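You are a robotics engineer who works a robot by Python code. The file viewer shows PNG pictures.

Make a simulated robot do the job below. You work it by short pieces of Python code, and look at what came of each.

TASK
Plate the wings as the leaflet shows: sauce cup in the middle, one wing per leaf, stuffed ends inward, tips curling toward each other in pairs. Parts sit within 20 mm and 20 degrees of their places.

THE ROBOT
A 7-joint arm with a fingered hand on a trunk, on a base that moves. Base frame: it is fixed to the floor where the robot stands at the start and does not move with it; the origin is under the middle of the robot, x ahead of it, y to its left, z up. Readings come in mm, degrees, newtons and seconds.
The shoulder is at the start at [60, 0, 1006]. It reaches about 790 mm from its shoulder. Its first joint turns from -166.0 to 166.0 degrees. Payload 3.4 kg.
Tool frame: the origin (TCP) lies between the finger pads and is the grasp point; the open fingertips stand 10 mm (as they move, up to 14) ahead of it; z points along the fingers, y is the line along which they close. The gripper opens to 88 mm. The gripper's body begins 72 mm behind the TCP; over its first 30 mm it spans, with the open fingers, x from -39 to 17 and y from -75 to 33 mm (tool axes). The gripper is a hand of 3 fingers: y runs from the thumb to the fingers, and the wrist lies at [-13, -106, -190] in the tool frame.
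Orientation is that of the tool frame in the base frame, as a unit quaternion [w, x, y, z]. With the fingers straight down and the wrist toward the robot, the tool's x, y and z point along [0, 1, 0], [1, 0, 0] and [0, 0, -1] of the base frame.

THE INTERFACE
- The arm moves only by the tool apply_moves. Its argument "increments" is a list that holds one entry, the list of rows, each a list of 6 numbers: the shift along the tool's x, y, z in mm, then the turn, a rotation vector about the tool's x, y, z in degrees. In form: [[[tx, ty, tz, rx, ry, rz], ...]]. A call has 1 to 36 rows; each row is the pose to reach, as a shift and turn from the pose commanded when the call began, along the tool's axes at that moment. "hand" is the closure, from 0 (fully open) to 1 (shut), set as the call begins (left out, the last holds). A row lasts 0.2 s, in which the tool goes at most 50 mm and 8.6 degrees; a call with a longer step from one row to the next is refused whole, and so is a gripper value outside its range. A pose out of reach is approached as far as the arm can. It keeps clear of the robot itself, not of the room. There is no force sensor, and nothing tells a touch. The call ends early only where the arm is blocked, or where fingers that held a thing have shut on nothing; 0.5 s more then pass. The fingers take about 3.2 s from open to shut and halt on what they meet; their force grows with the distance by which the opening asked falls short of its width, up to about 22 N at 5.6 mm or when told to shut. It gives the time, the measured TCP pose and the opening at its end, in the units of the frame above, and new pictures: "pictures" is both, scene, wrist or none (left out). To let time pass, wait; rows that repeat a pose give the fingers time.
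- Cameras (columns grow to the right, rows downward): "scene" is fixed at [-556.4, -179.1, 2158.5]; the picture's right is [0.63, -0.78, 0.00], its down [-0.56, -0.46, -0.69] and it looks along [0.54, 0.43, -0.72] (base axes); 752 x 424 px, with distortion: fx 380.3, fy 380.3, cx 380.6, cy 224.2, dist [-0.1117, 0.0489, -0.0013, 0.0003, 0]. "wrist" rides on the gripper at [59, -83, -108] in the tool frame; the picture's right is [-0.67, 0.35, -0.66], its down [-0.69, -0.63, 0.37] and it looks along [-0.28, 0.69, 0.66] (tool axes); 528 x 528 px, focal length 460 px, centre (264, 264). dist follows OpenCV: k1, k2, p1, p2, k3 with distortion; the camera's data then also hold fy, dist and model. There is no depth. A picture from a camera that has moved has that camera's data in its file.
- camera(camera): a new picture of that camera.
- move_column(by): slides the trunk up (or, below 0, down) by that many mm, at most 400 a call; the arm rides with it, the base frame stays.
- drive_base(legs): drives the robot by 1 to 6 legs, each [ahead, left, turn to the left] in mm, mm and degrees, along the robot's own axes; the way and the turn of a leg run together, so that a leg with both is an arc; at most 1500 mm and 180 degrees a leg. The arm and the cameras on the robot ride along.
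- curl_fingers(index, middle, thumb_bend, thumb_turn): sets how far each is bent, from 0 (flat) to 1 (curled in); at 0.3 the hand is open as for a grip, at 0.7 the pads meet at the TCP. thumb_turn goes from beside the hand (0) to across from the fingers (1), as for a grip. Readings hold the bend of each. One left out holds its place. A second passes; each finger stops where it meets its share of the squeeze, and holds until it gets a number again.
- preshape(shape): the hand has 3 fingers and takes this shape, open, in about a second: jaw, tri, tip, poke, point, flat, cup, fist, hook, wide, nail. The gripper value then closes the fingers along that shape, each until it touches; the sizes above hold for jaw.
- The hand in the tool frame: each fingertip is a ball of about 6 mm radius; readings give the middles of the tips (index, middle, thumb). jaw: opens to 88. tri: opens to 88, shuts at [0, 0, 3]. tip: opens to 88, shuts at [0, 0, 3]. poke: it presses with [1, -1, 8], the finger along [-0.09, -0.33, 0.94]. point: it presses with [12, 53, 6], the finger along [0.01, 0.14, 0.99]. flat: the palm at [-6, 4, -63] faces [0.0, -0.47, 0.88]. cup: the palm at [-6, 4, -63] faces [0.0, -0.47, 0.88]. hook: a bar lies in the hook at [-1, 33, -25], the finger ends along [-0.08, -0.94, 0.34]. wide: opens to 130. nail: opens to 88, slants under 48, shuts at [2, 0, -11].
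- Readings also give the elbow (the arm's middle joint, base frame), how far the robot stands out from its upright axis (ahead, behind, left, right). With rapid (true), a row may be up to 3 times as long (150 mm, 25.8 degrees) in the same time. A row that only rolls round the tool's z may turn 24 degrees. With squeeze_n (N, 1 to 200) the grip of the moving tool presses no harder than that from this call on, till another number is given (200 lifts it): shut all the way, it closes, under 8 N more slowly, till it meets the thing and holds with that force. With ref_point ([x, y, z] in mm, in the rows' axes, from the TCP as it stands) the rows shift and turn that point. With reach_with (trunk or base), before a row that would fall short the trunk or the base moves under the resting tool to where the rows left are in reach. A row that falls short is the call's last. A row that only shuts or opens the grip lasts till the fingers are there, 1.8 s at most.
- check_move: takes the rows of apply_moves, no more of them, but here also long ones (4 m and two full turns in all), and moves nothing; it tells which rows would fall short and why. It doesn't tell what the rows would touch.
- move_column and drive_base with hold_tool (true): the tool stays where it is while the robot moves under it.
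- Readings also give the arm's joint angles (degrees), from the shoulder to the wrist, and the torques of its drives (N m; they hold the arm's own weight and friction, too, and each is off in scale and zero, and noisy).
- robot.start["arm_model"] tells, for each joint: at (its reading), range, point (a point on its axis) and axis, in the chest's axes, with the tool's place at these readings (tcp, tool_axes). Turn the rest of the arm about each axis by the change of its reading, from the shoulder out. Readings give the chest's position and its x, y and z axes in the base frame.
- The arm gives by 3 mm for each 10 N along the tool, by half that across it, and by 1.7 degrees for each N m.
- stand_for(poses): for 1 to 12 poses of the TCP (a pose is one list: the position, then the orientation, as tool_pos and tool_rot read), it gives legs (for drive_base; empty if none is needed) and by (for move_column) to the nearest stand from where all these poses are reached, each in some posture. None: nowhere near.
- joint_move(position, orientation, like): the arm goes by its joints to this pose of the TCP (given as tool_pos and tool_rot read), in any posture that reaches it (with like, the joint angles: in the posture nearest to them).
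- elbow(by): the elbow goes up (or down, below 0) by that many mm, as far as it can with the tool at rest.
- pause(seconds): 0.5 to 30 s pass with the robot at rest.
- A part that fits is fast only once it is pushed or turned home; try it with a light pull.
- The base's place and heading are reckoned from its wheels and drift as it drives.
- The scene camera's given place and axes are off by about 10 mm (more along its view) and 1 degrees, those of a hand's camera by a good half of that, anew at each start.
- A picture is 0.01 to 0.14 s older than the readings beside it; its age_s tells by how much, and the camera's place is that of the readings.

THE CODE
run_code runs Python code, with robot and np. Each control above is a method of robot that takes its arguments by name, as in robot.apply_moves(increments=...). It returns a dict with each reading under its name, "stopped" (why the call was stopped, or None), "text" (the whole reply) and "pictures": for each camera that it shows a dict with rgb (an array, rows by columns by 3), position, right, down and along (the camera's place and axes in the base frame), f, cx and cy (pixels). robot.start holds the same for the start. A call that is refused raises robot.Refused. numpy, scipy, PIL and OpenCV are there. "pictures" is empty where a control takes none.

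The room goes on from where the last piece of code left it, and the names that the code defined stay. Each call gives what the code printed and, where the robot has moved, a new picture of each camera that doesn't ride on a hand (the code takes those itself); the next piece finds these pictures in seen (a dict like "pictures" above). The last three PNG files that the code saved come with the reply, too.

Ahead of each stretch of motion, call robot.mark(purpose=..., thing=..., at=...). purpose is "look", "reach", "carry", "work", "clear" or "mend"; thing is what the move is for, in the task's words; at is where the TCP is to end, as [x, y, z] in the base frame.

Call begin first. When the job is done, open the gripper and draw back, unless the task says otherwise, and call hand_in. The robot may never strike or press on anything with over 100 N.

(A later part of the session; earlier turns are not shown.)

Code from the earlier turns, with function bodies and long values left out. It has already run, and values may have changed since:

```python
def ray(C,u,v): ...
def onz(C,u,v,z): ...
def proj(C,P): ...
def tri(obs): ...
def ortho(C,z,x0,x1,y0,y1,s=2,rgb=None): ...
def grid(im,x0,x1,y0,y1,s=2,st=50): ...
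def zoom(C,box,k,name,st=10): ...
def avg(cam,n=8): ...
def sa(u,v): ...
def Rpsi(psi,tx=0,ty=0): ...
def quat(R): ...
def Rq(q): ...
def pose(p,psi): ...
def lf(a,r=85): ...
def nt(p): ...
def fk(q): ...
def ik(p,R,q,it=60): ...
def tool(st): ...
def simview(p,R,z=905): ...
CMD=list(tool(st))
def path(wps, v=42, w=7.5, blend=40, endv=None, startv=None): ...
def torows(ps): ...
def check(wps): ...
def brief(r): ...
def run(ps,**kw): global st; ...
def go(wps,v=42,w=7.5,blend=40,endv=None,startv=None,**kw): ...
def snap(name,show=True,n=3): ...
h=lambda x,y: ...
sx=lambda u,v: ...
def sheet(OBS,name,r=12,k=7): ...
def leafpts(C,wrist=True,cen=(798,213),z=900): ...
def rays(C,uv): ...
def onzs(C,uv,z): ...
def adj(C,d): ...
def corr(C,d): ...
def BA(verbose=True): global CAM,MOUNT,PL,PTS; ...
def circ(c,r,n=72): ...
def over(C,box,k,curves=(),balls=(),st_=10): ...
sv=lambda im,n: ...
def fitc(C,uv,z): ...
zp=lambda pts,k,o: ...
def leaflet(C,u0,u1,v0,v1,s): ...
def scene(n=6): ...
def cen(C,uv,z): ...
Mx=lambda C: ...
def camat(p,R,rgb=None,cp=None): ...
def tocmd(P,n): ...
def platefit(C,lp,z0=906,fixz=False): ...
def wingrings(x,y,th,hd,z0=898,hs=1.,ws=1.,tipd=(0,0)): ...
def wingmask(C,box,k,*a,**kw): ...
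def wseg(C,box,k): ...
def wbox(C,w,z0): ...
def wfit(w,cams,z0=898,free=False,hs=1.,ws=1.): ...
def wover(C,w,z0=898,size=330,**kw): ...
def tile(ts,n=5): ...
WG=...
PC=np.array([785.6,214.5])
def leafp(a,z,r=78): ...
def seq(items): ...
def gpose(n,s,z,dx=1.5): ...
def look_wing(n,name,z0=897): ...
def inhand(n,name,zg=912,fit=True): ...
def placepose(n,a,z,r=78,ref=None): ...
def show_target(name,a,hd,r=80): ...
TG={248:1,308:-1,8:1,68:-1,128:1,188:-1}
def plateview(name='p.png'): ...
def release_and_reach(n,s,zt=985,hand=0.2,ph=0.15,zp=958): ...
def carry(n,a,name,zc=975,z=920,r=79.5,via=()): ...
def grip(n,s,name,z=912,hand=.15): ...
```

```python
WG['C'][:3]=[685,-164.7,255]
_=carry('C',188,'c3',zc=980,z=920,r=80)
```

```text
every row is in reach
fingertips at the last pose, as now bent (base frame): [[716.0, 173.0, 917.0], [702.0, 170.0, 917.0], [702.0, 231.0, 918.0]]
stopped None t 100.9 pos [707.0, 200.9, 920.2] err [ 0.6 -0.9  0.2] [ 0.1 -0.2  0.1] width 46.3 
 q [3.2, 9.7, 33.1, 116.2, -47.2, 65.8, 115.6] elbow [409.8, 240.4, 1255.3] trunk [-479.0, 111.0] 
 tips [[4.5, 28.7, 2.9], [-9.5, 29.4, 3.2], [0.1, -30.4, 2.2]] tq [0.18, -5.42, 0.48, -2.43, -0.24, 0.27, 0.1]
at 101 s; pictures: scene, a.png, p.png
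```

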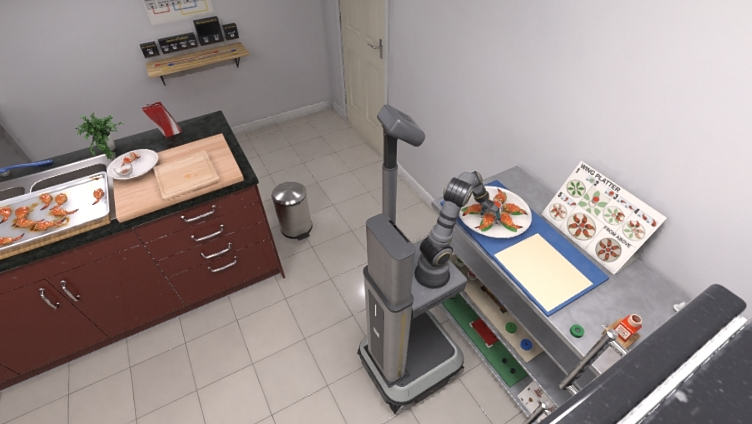

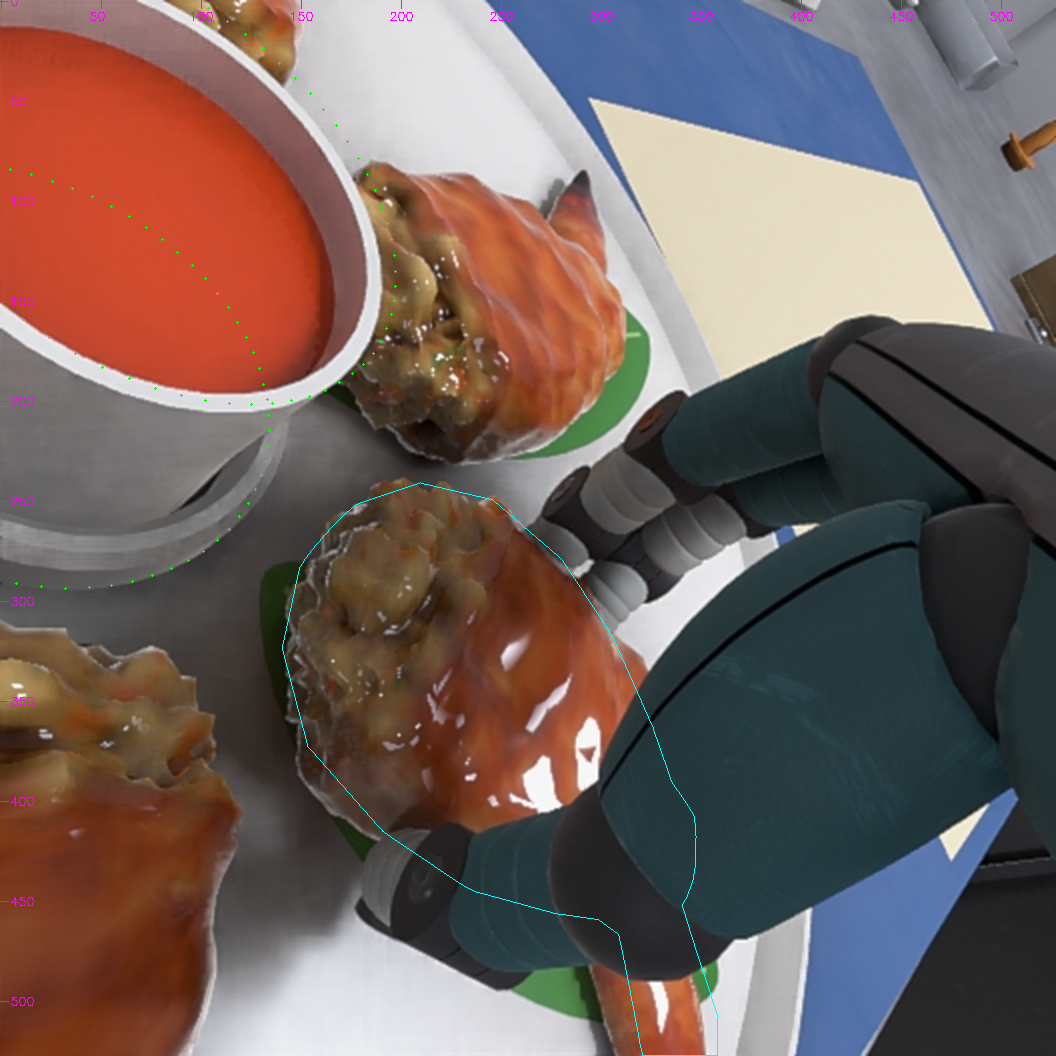

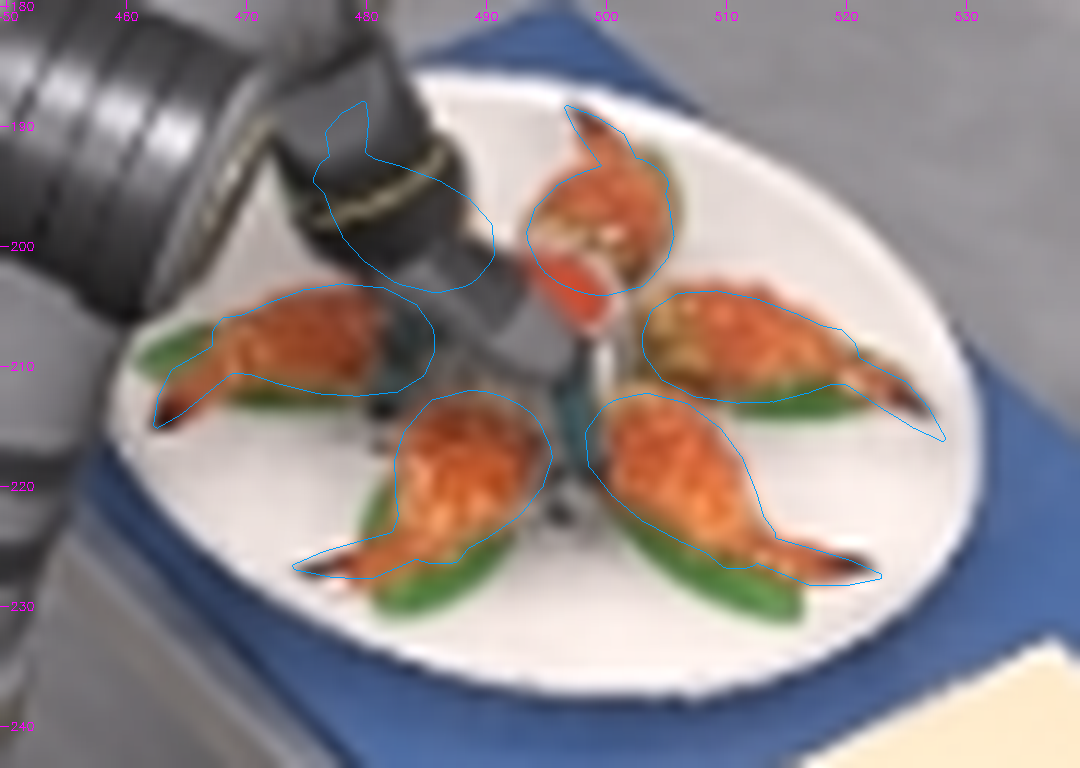

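```python
robot.mark(purpose='clear',thing='wing',at=[635,320,1150])
run([tuple(CMD)],hand=.27)
go([([*CMD[0][:2],1010],CMD[1]),([680,245,1065],Rpsi(-66))],blend=30,startv=10,endv=26)
go([([635,320,1150],Rpsi(-40))],startv=26,hand=0)
Wf=snap('fin',False);Cf=camat(*Wf['cmd'],Wf['rgb']);Sf=plateview()
B=(590,980,20,410);im=ortho(Cf,915,*B,s=2.6)
for a,hd in TG.items():
    x,e=wfit([*leafp(a,0,80)[:2],a,hd],[Cf,Sf],z0=906.5,hs=.83,ws=1.04)
    print(a,'offset mm',(x[:2]-leafp(a,0,80)[:2]).round(1),'angle',round(x[2]-a,1))
sv(im,'b.png');sv(over(Cf,(0,0,528,528),2,[circ([*PC,950.5],28.3)],st_=50),'a.png')
```

```text
stopped None t 102.5 pos [706.9, 200.8, 919.7] err [ 0.5 -1.  -0.3] [ 0.2 -0.2  0.1] width 63.9 
 q [3.3, 9.7, 33.1, 116.3, -47.1, 65.6, 115.6] elbow [409.8, 240.4, 1255.3] trunk [-479.0, 111.0] 
 tips [[4.4, 38.4, 3.1], [-10.0, 37.8, 4.7], [-1.2, -39.1, 2.3]] tq [-0.39, -6.04, 0.66, -3.28, -0.43, 0.17, 0.08]
stopped None t 104.3 pos [680.1, 243.8, 1066.6] err [ 0.1 -1.2  1.6] [ 0.2 -0.1  0.4] width 63.9 
 q [1.5, -12.2, 32.2, 108.5, -30.3, 74.6, 83.0] elbow [316.9, 276.3, 1266.9] trunk [-479.0, 111.0] 
 tips [[4.4, 38.4, 3.1], [-10.0, 37.8, 4.7], [-1.2, -39.1, 2.3]] tq [-0.27, -3.07, -0.38, -4.31, -0.47, -0.03, 0.04]
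stopped None t 106.0 pos [634.4, 319.4, 1152.0] err [-0.6 -0.6  2. ] [ 0.3 -0.   0.1] width 87.7 
 q [-6.0, -25.1, 29.5, 102.0, -17.9, 78.7, 56.1] elbow [259.8, 286.7, 1253.3] trunk [-479.0, 111.0] 
 tips [[4.7, 48.7, 2.3], [-10.2, 49.7, 3.9], [-0.3, -49.8, 1.5]] tq [-0.11, -0.04, -0.93, -4.09, -0.45, -0.24, 0.1]
248 offset mm [1.7 2.1] angle -4.0
308 offset mm [-2.9  7.3] angle 7.7
8 offset mm [0.4 0.7] angle 0.3
68 offset mm [-1.6  1.5] angle -0.7
128 offset mm [-4.8  2.5] angle 6.7
188 offset mm [-3.2 -0.9] angle -2.2
at 106 s; pictures: scene, p.png, b.png, a.png
```

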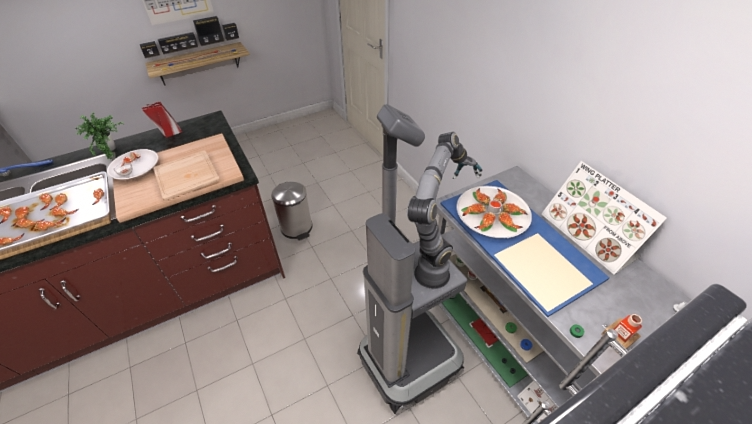

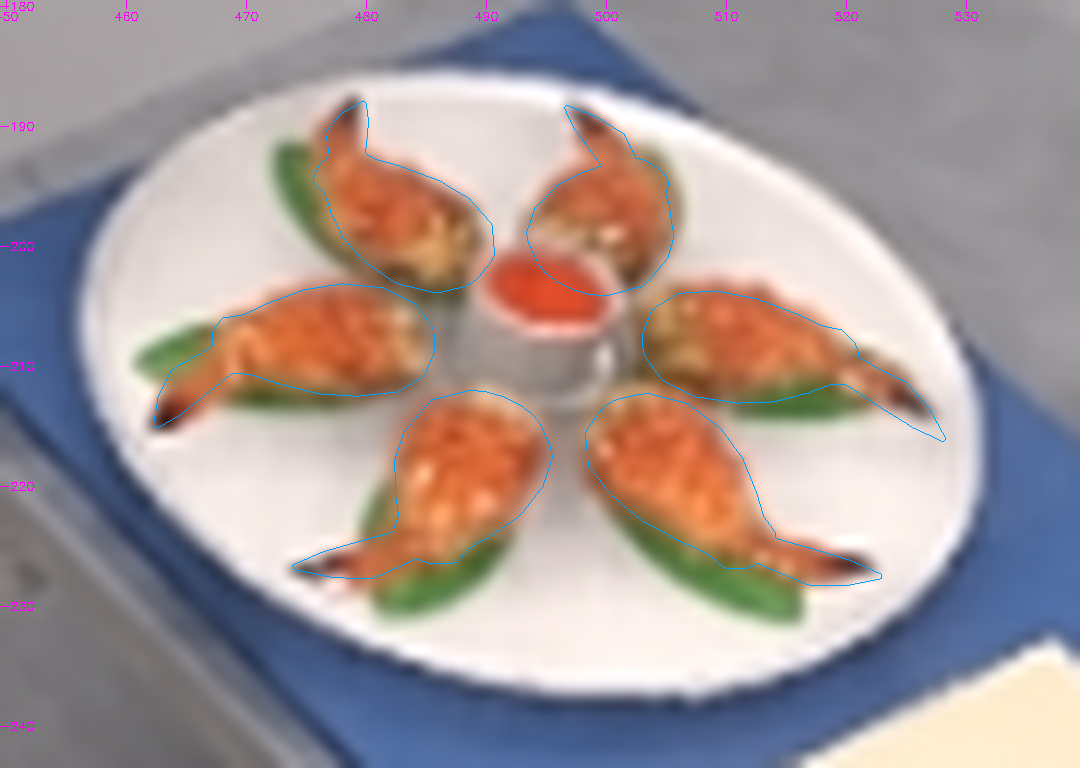

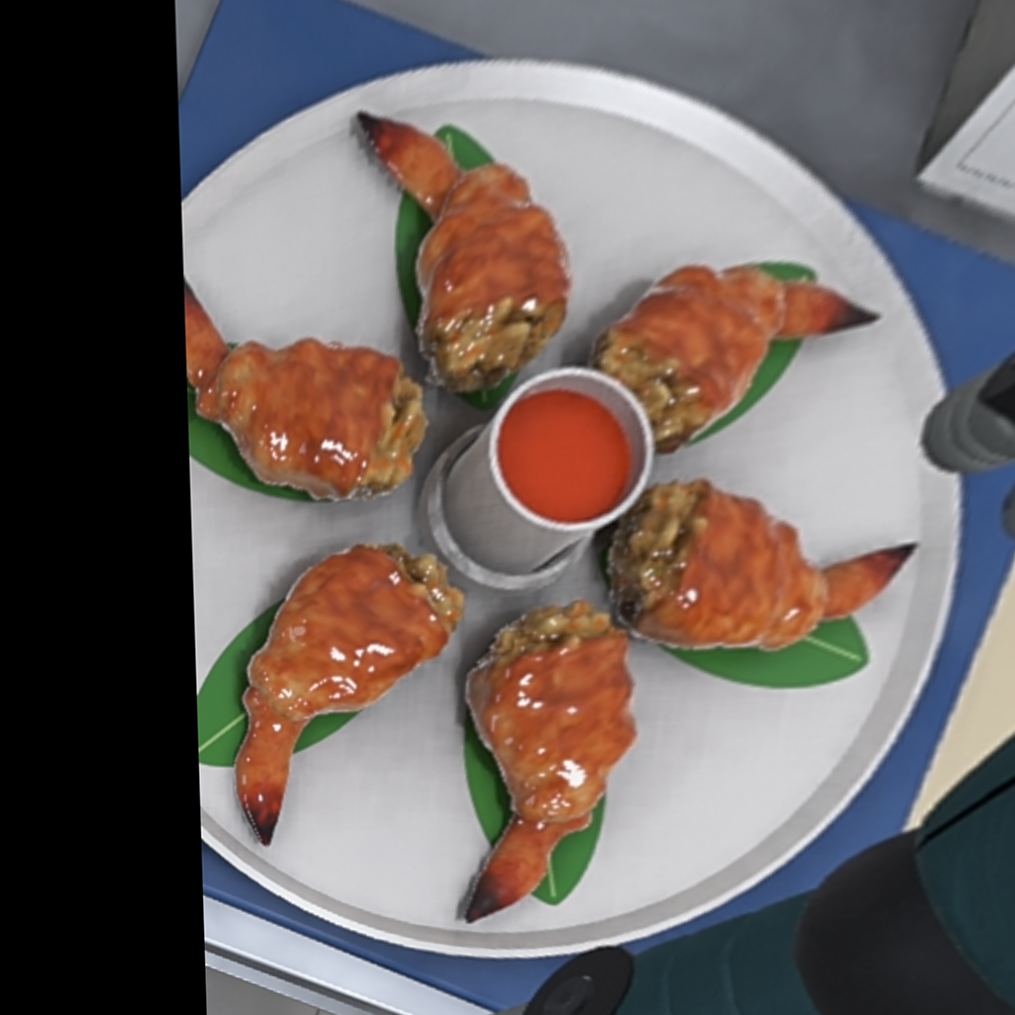

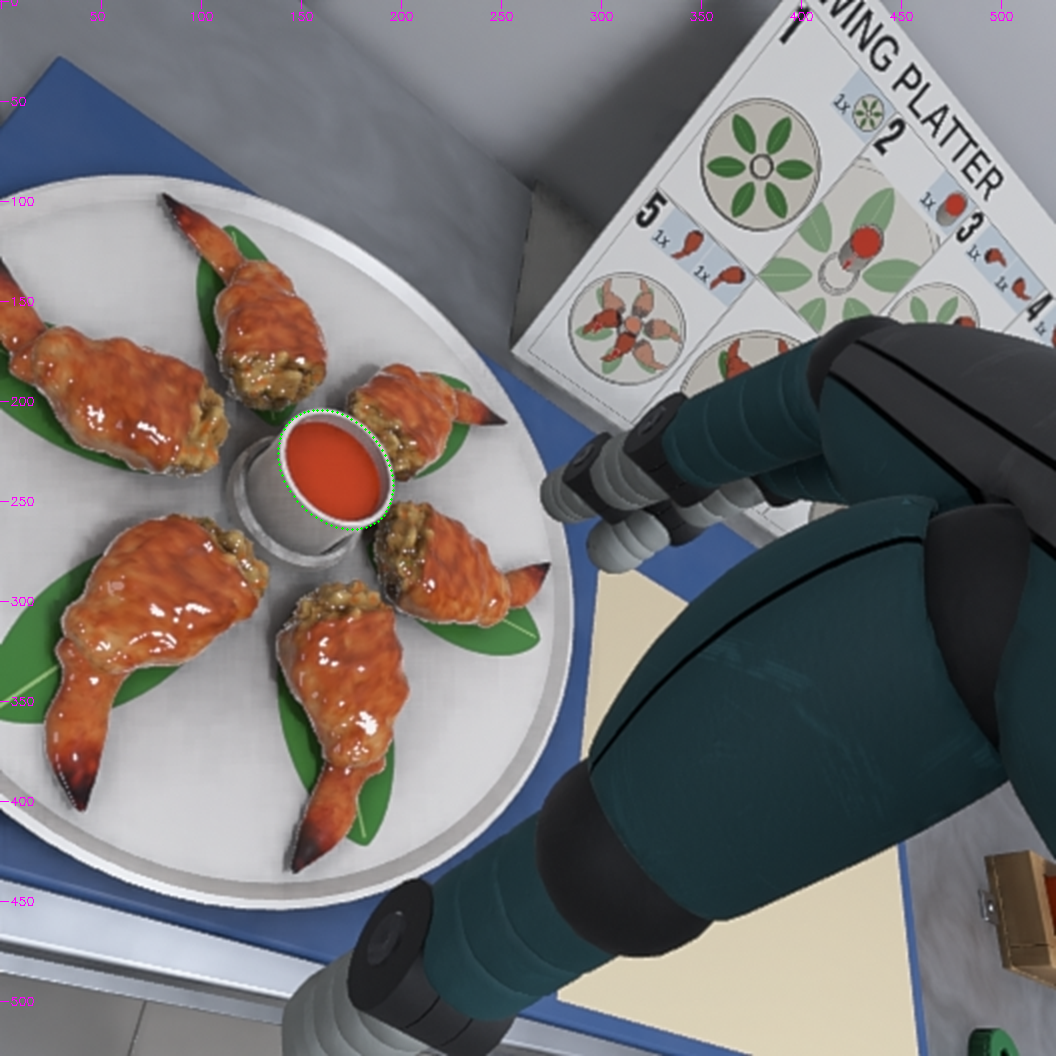

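Request:
hand_in()

```text
Handed in.
```

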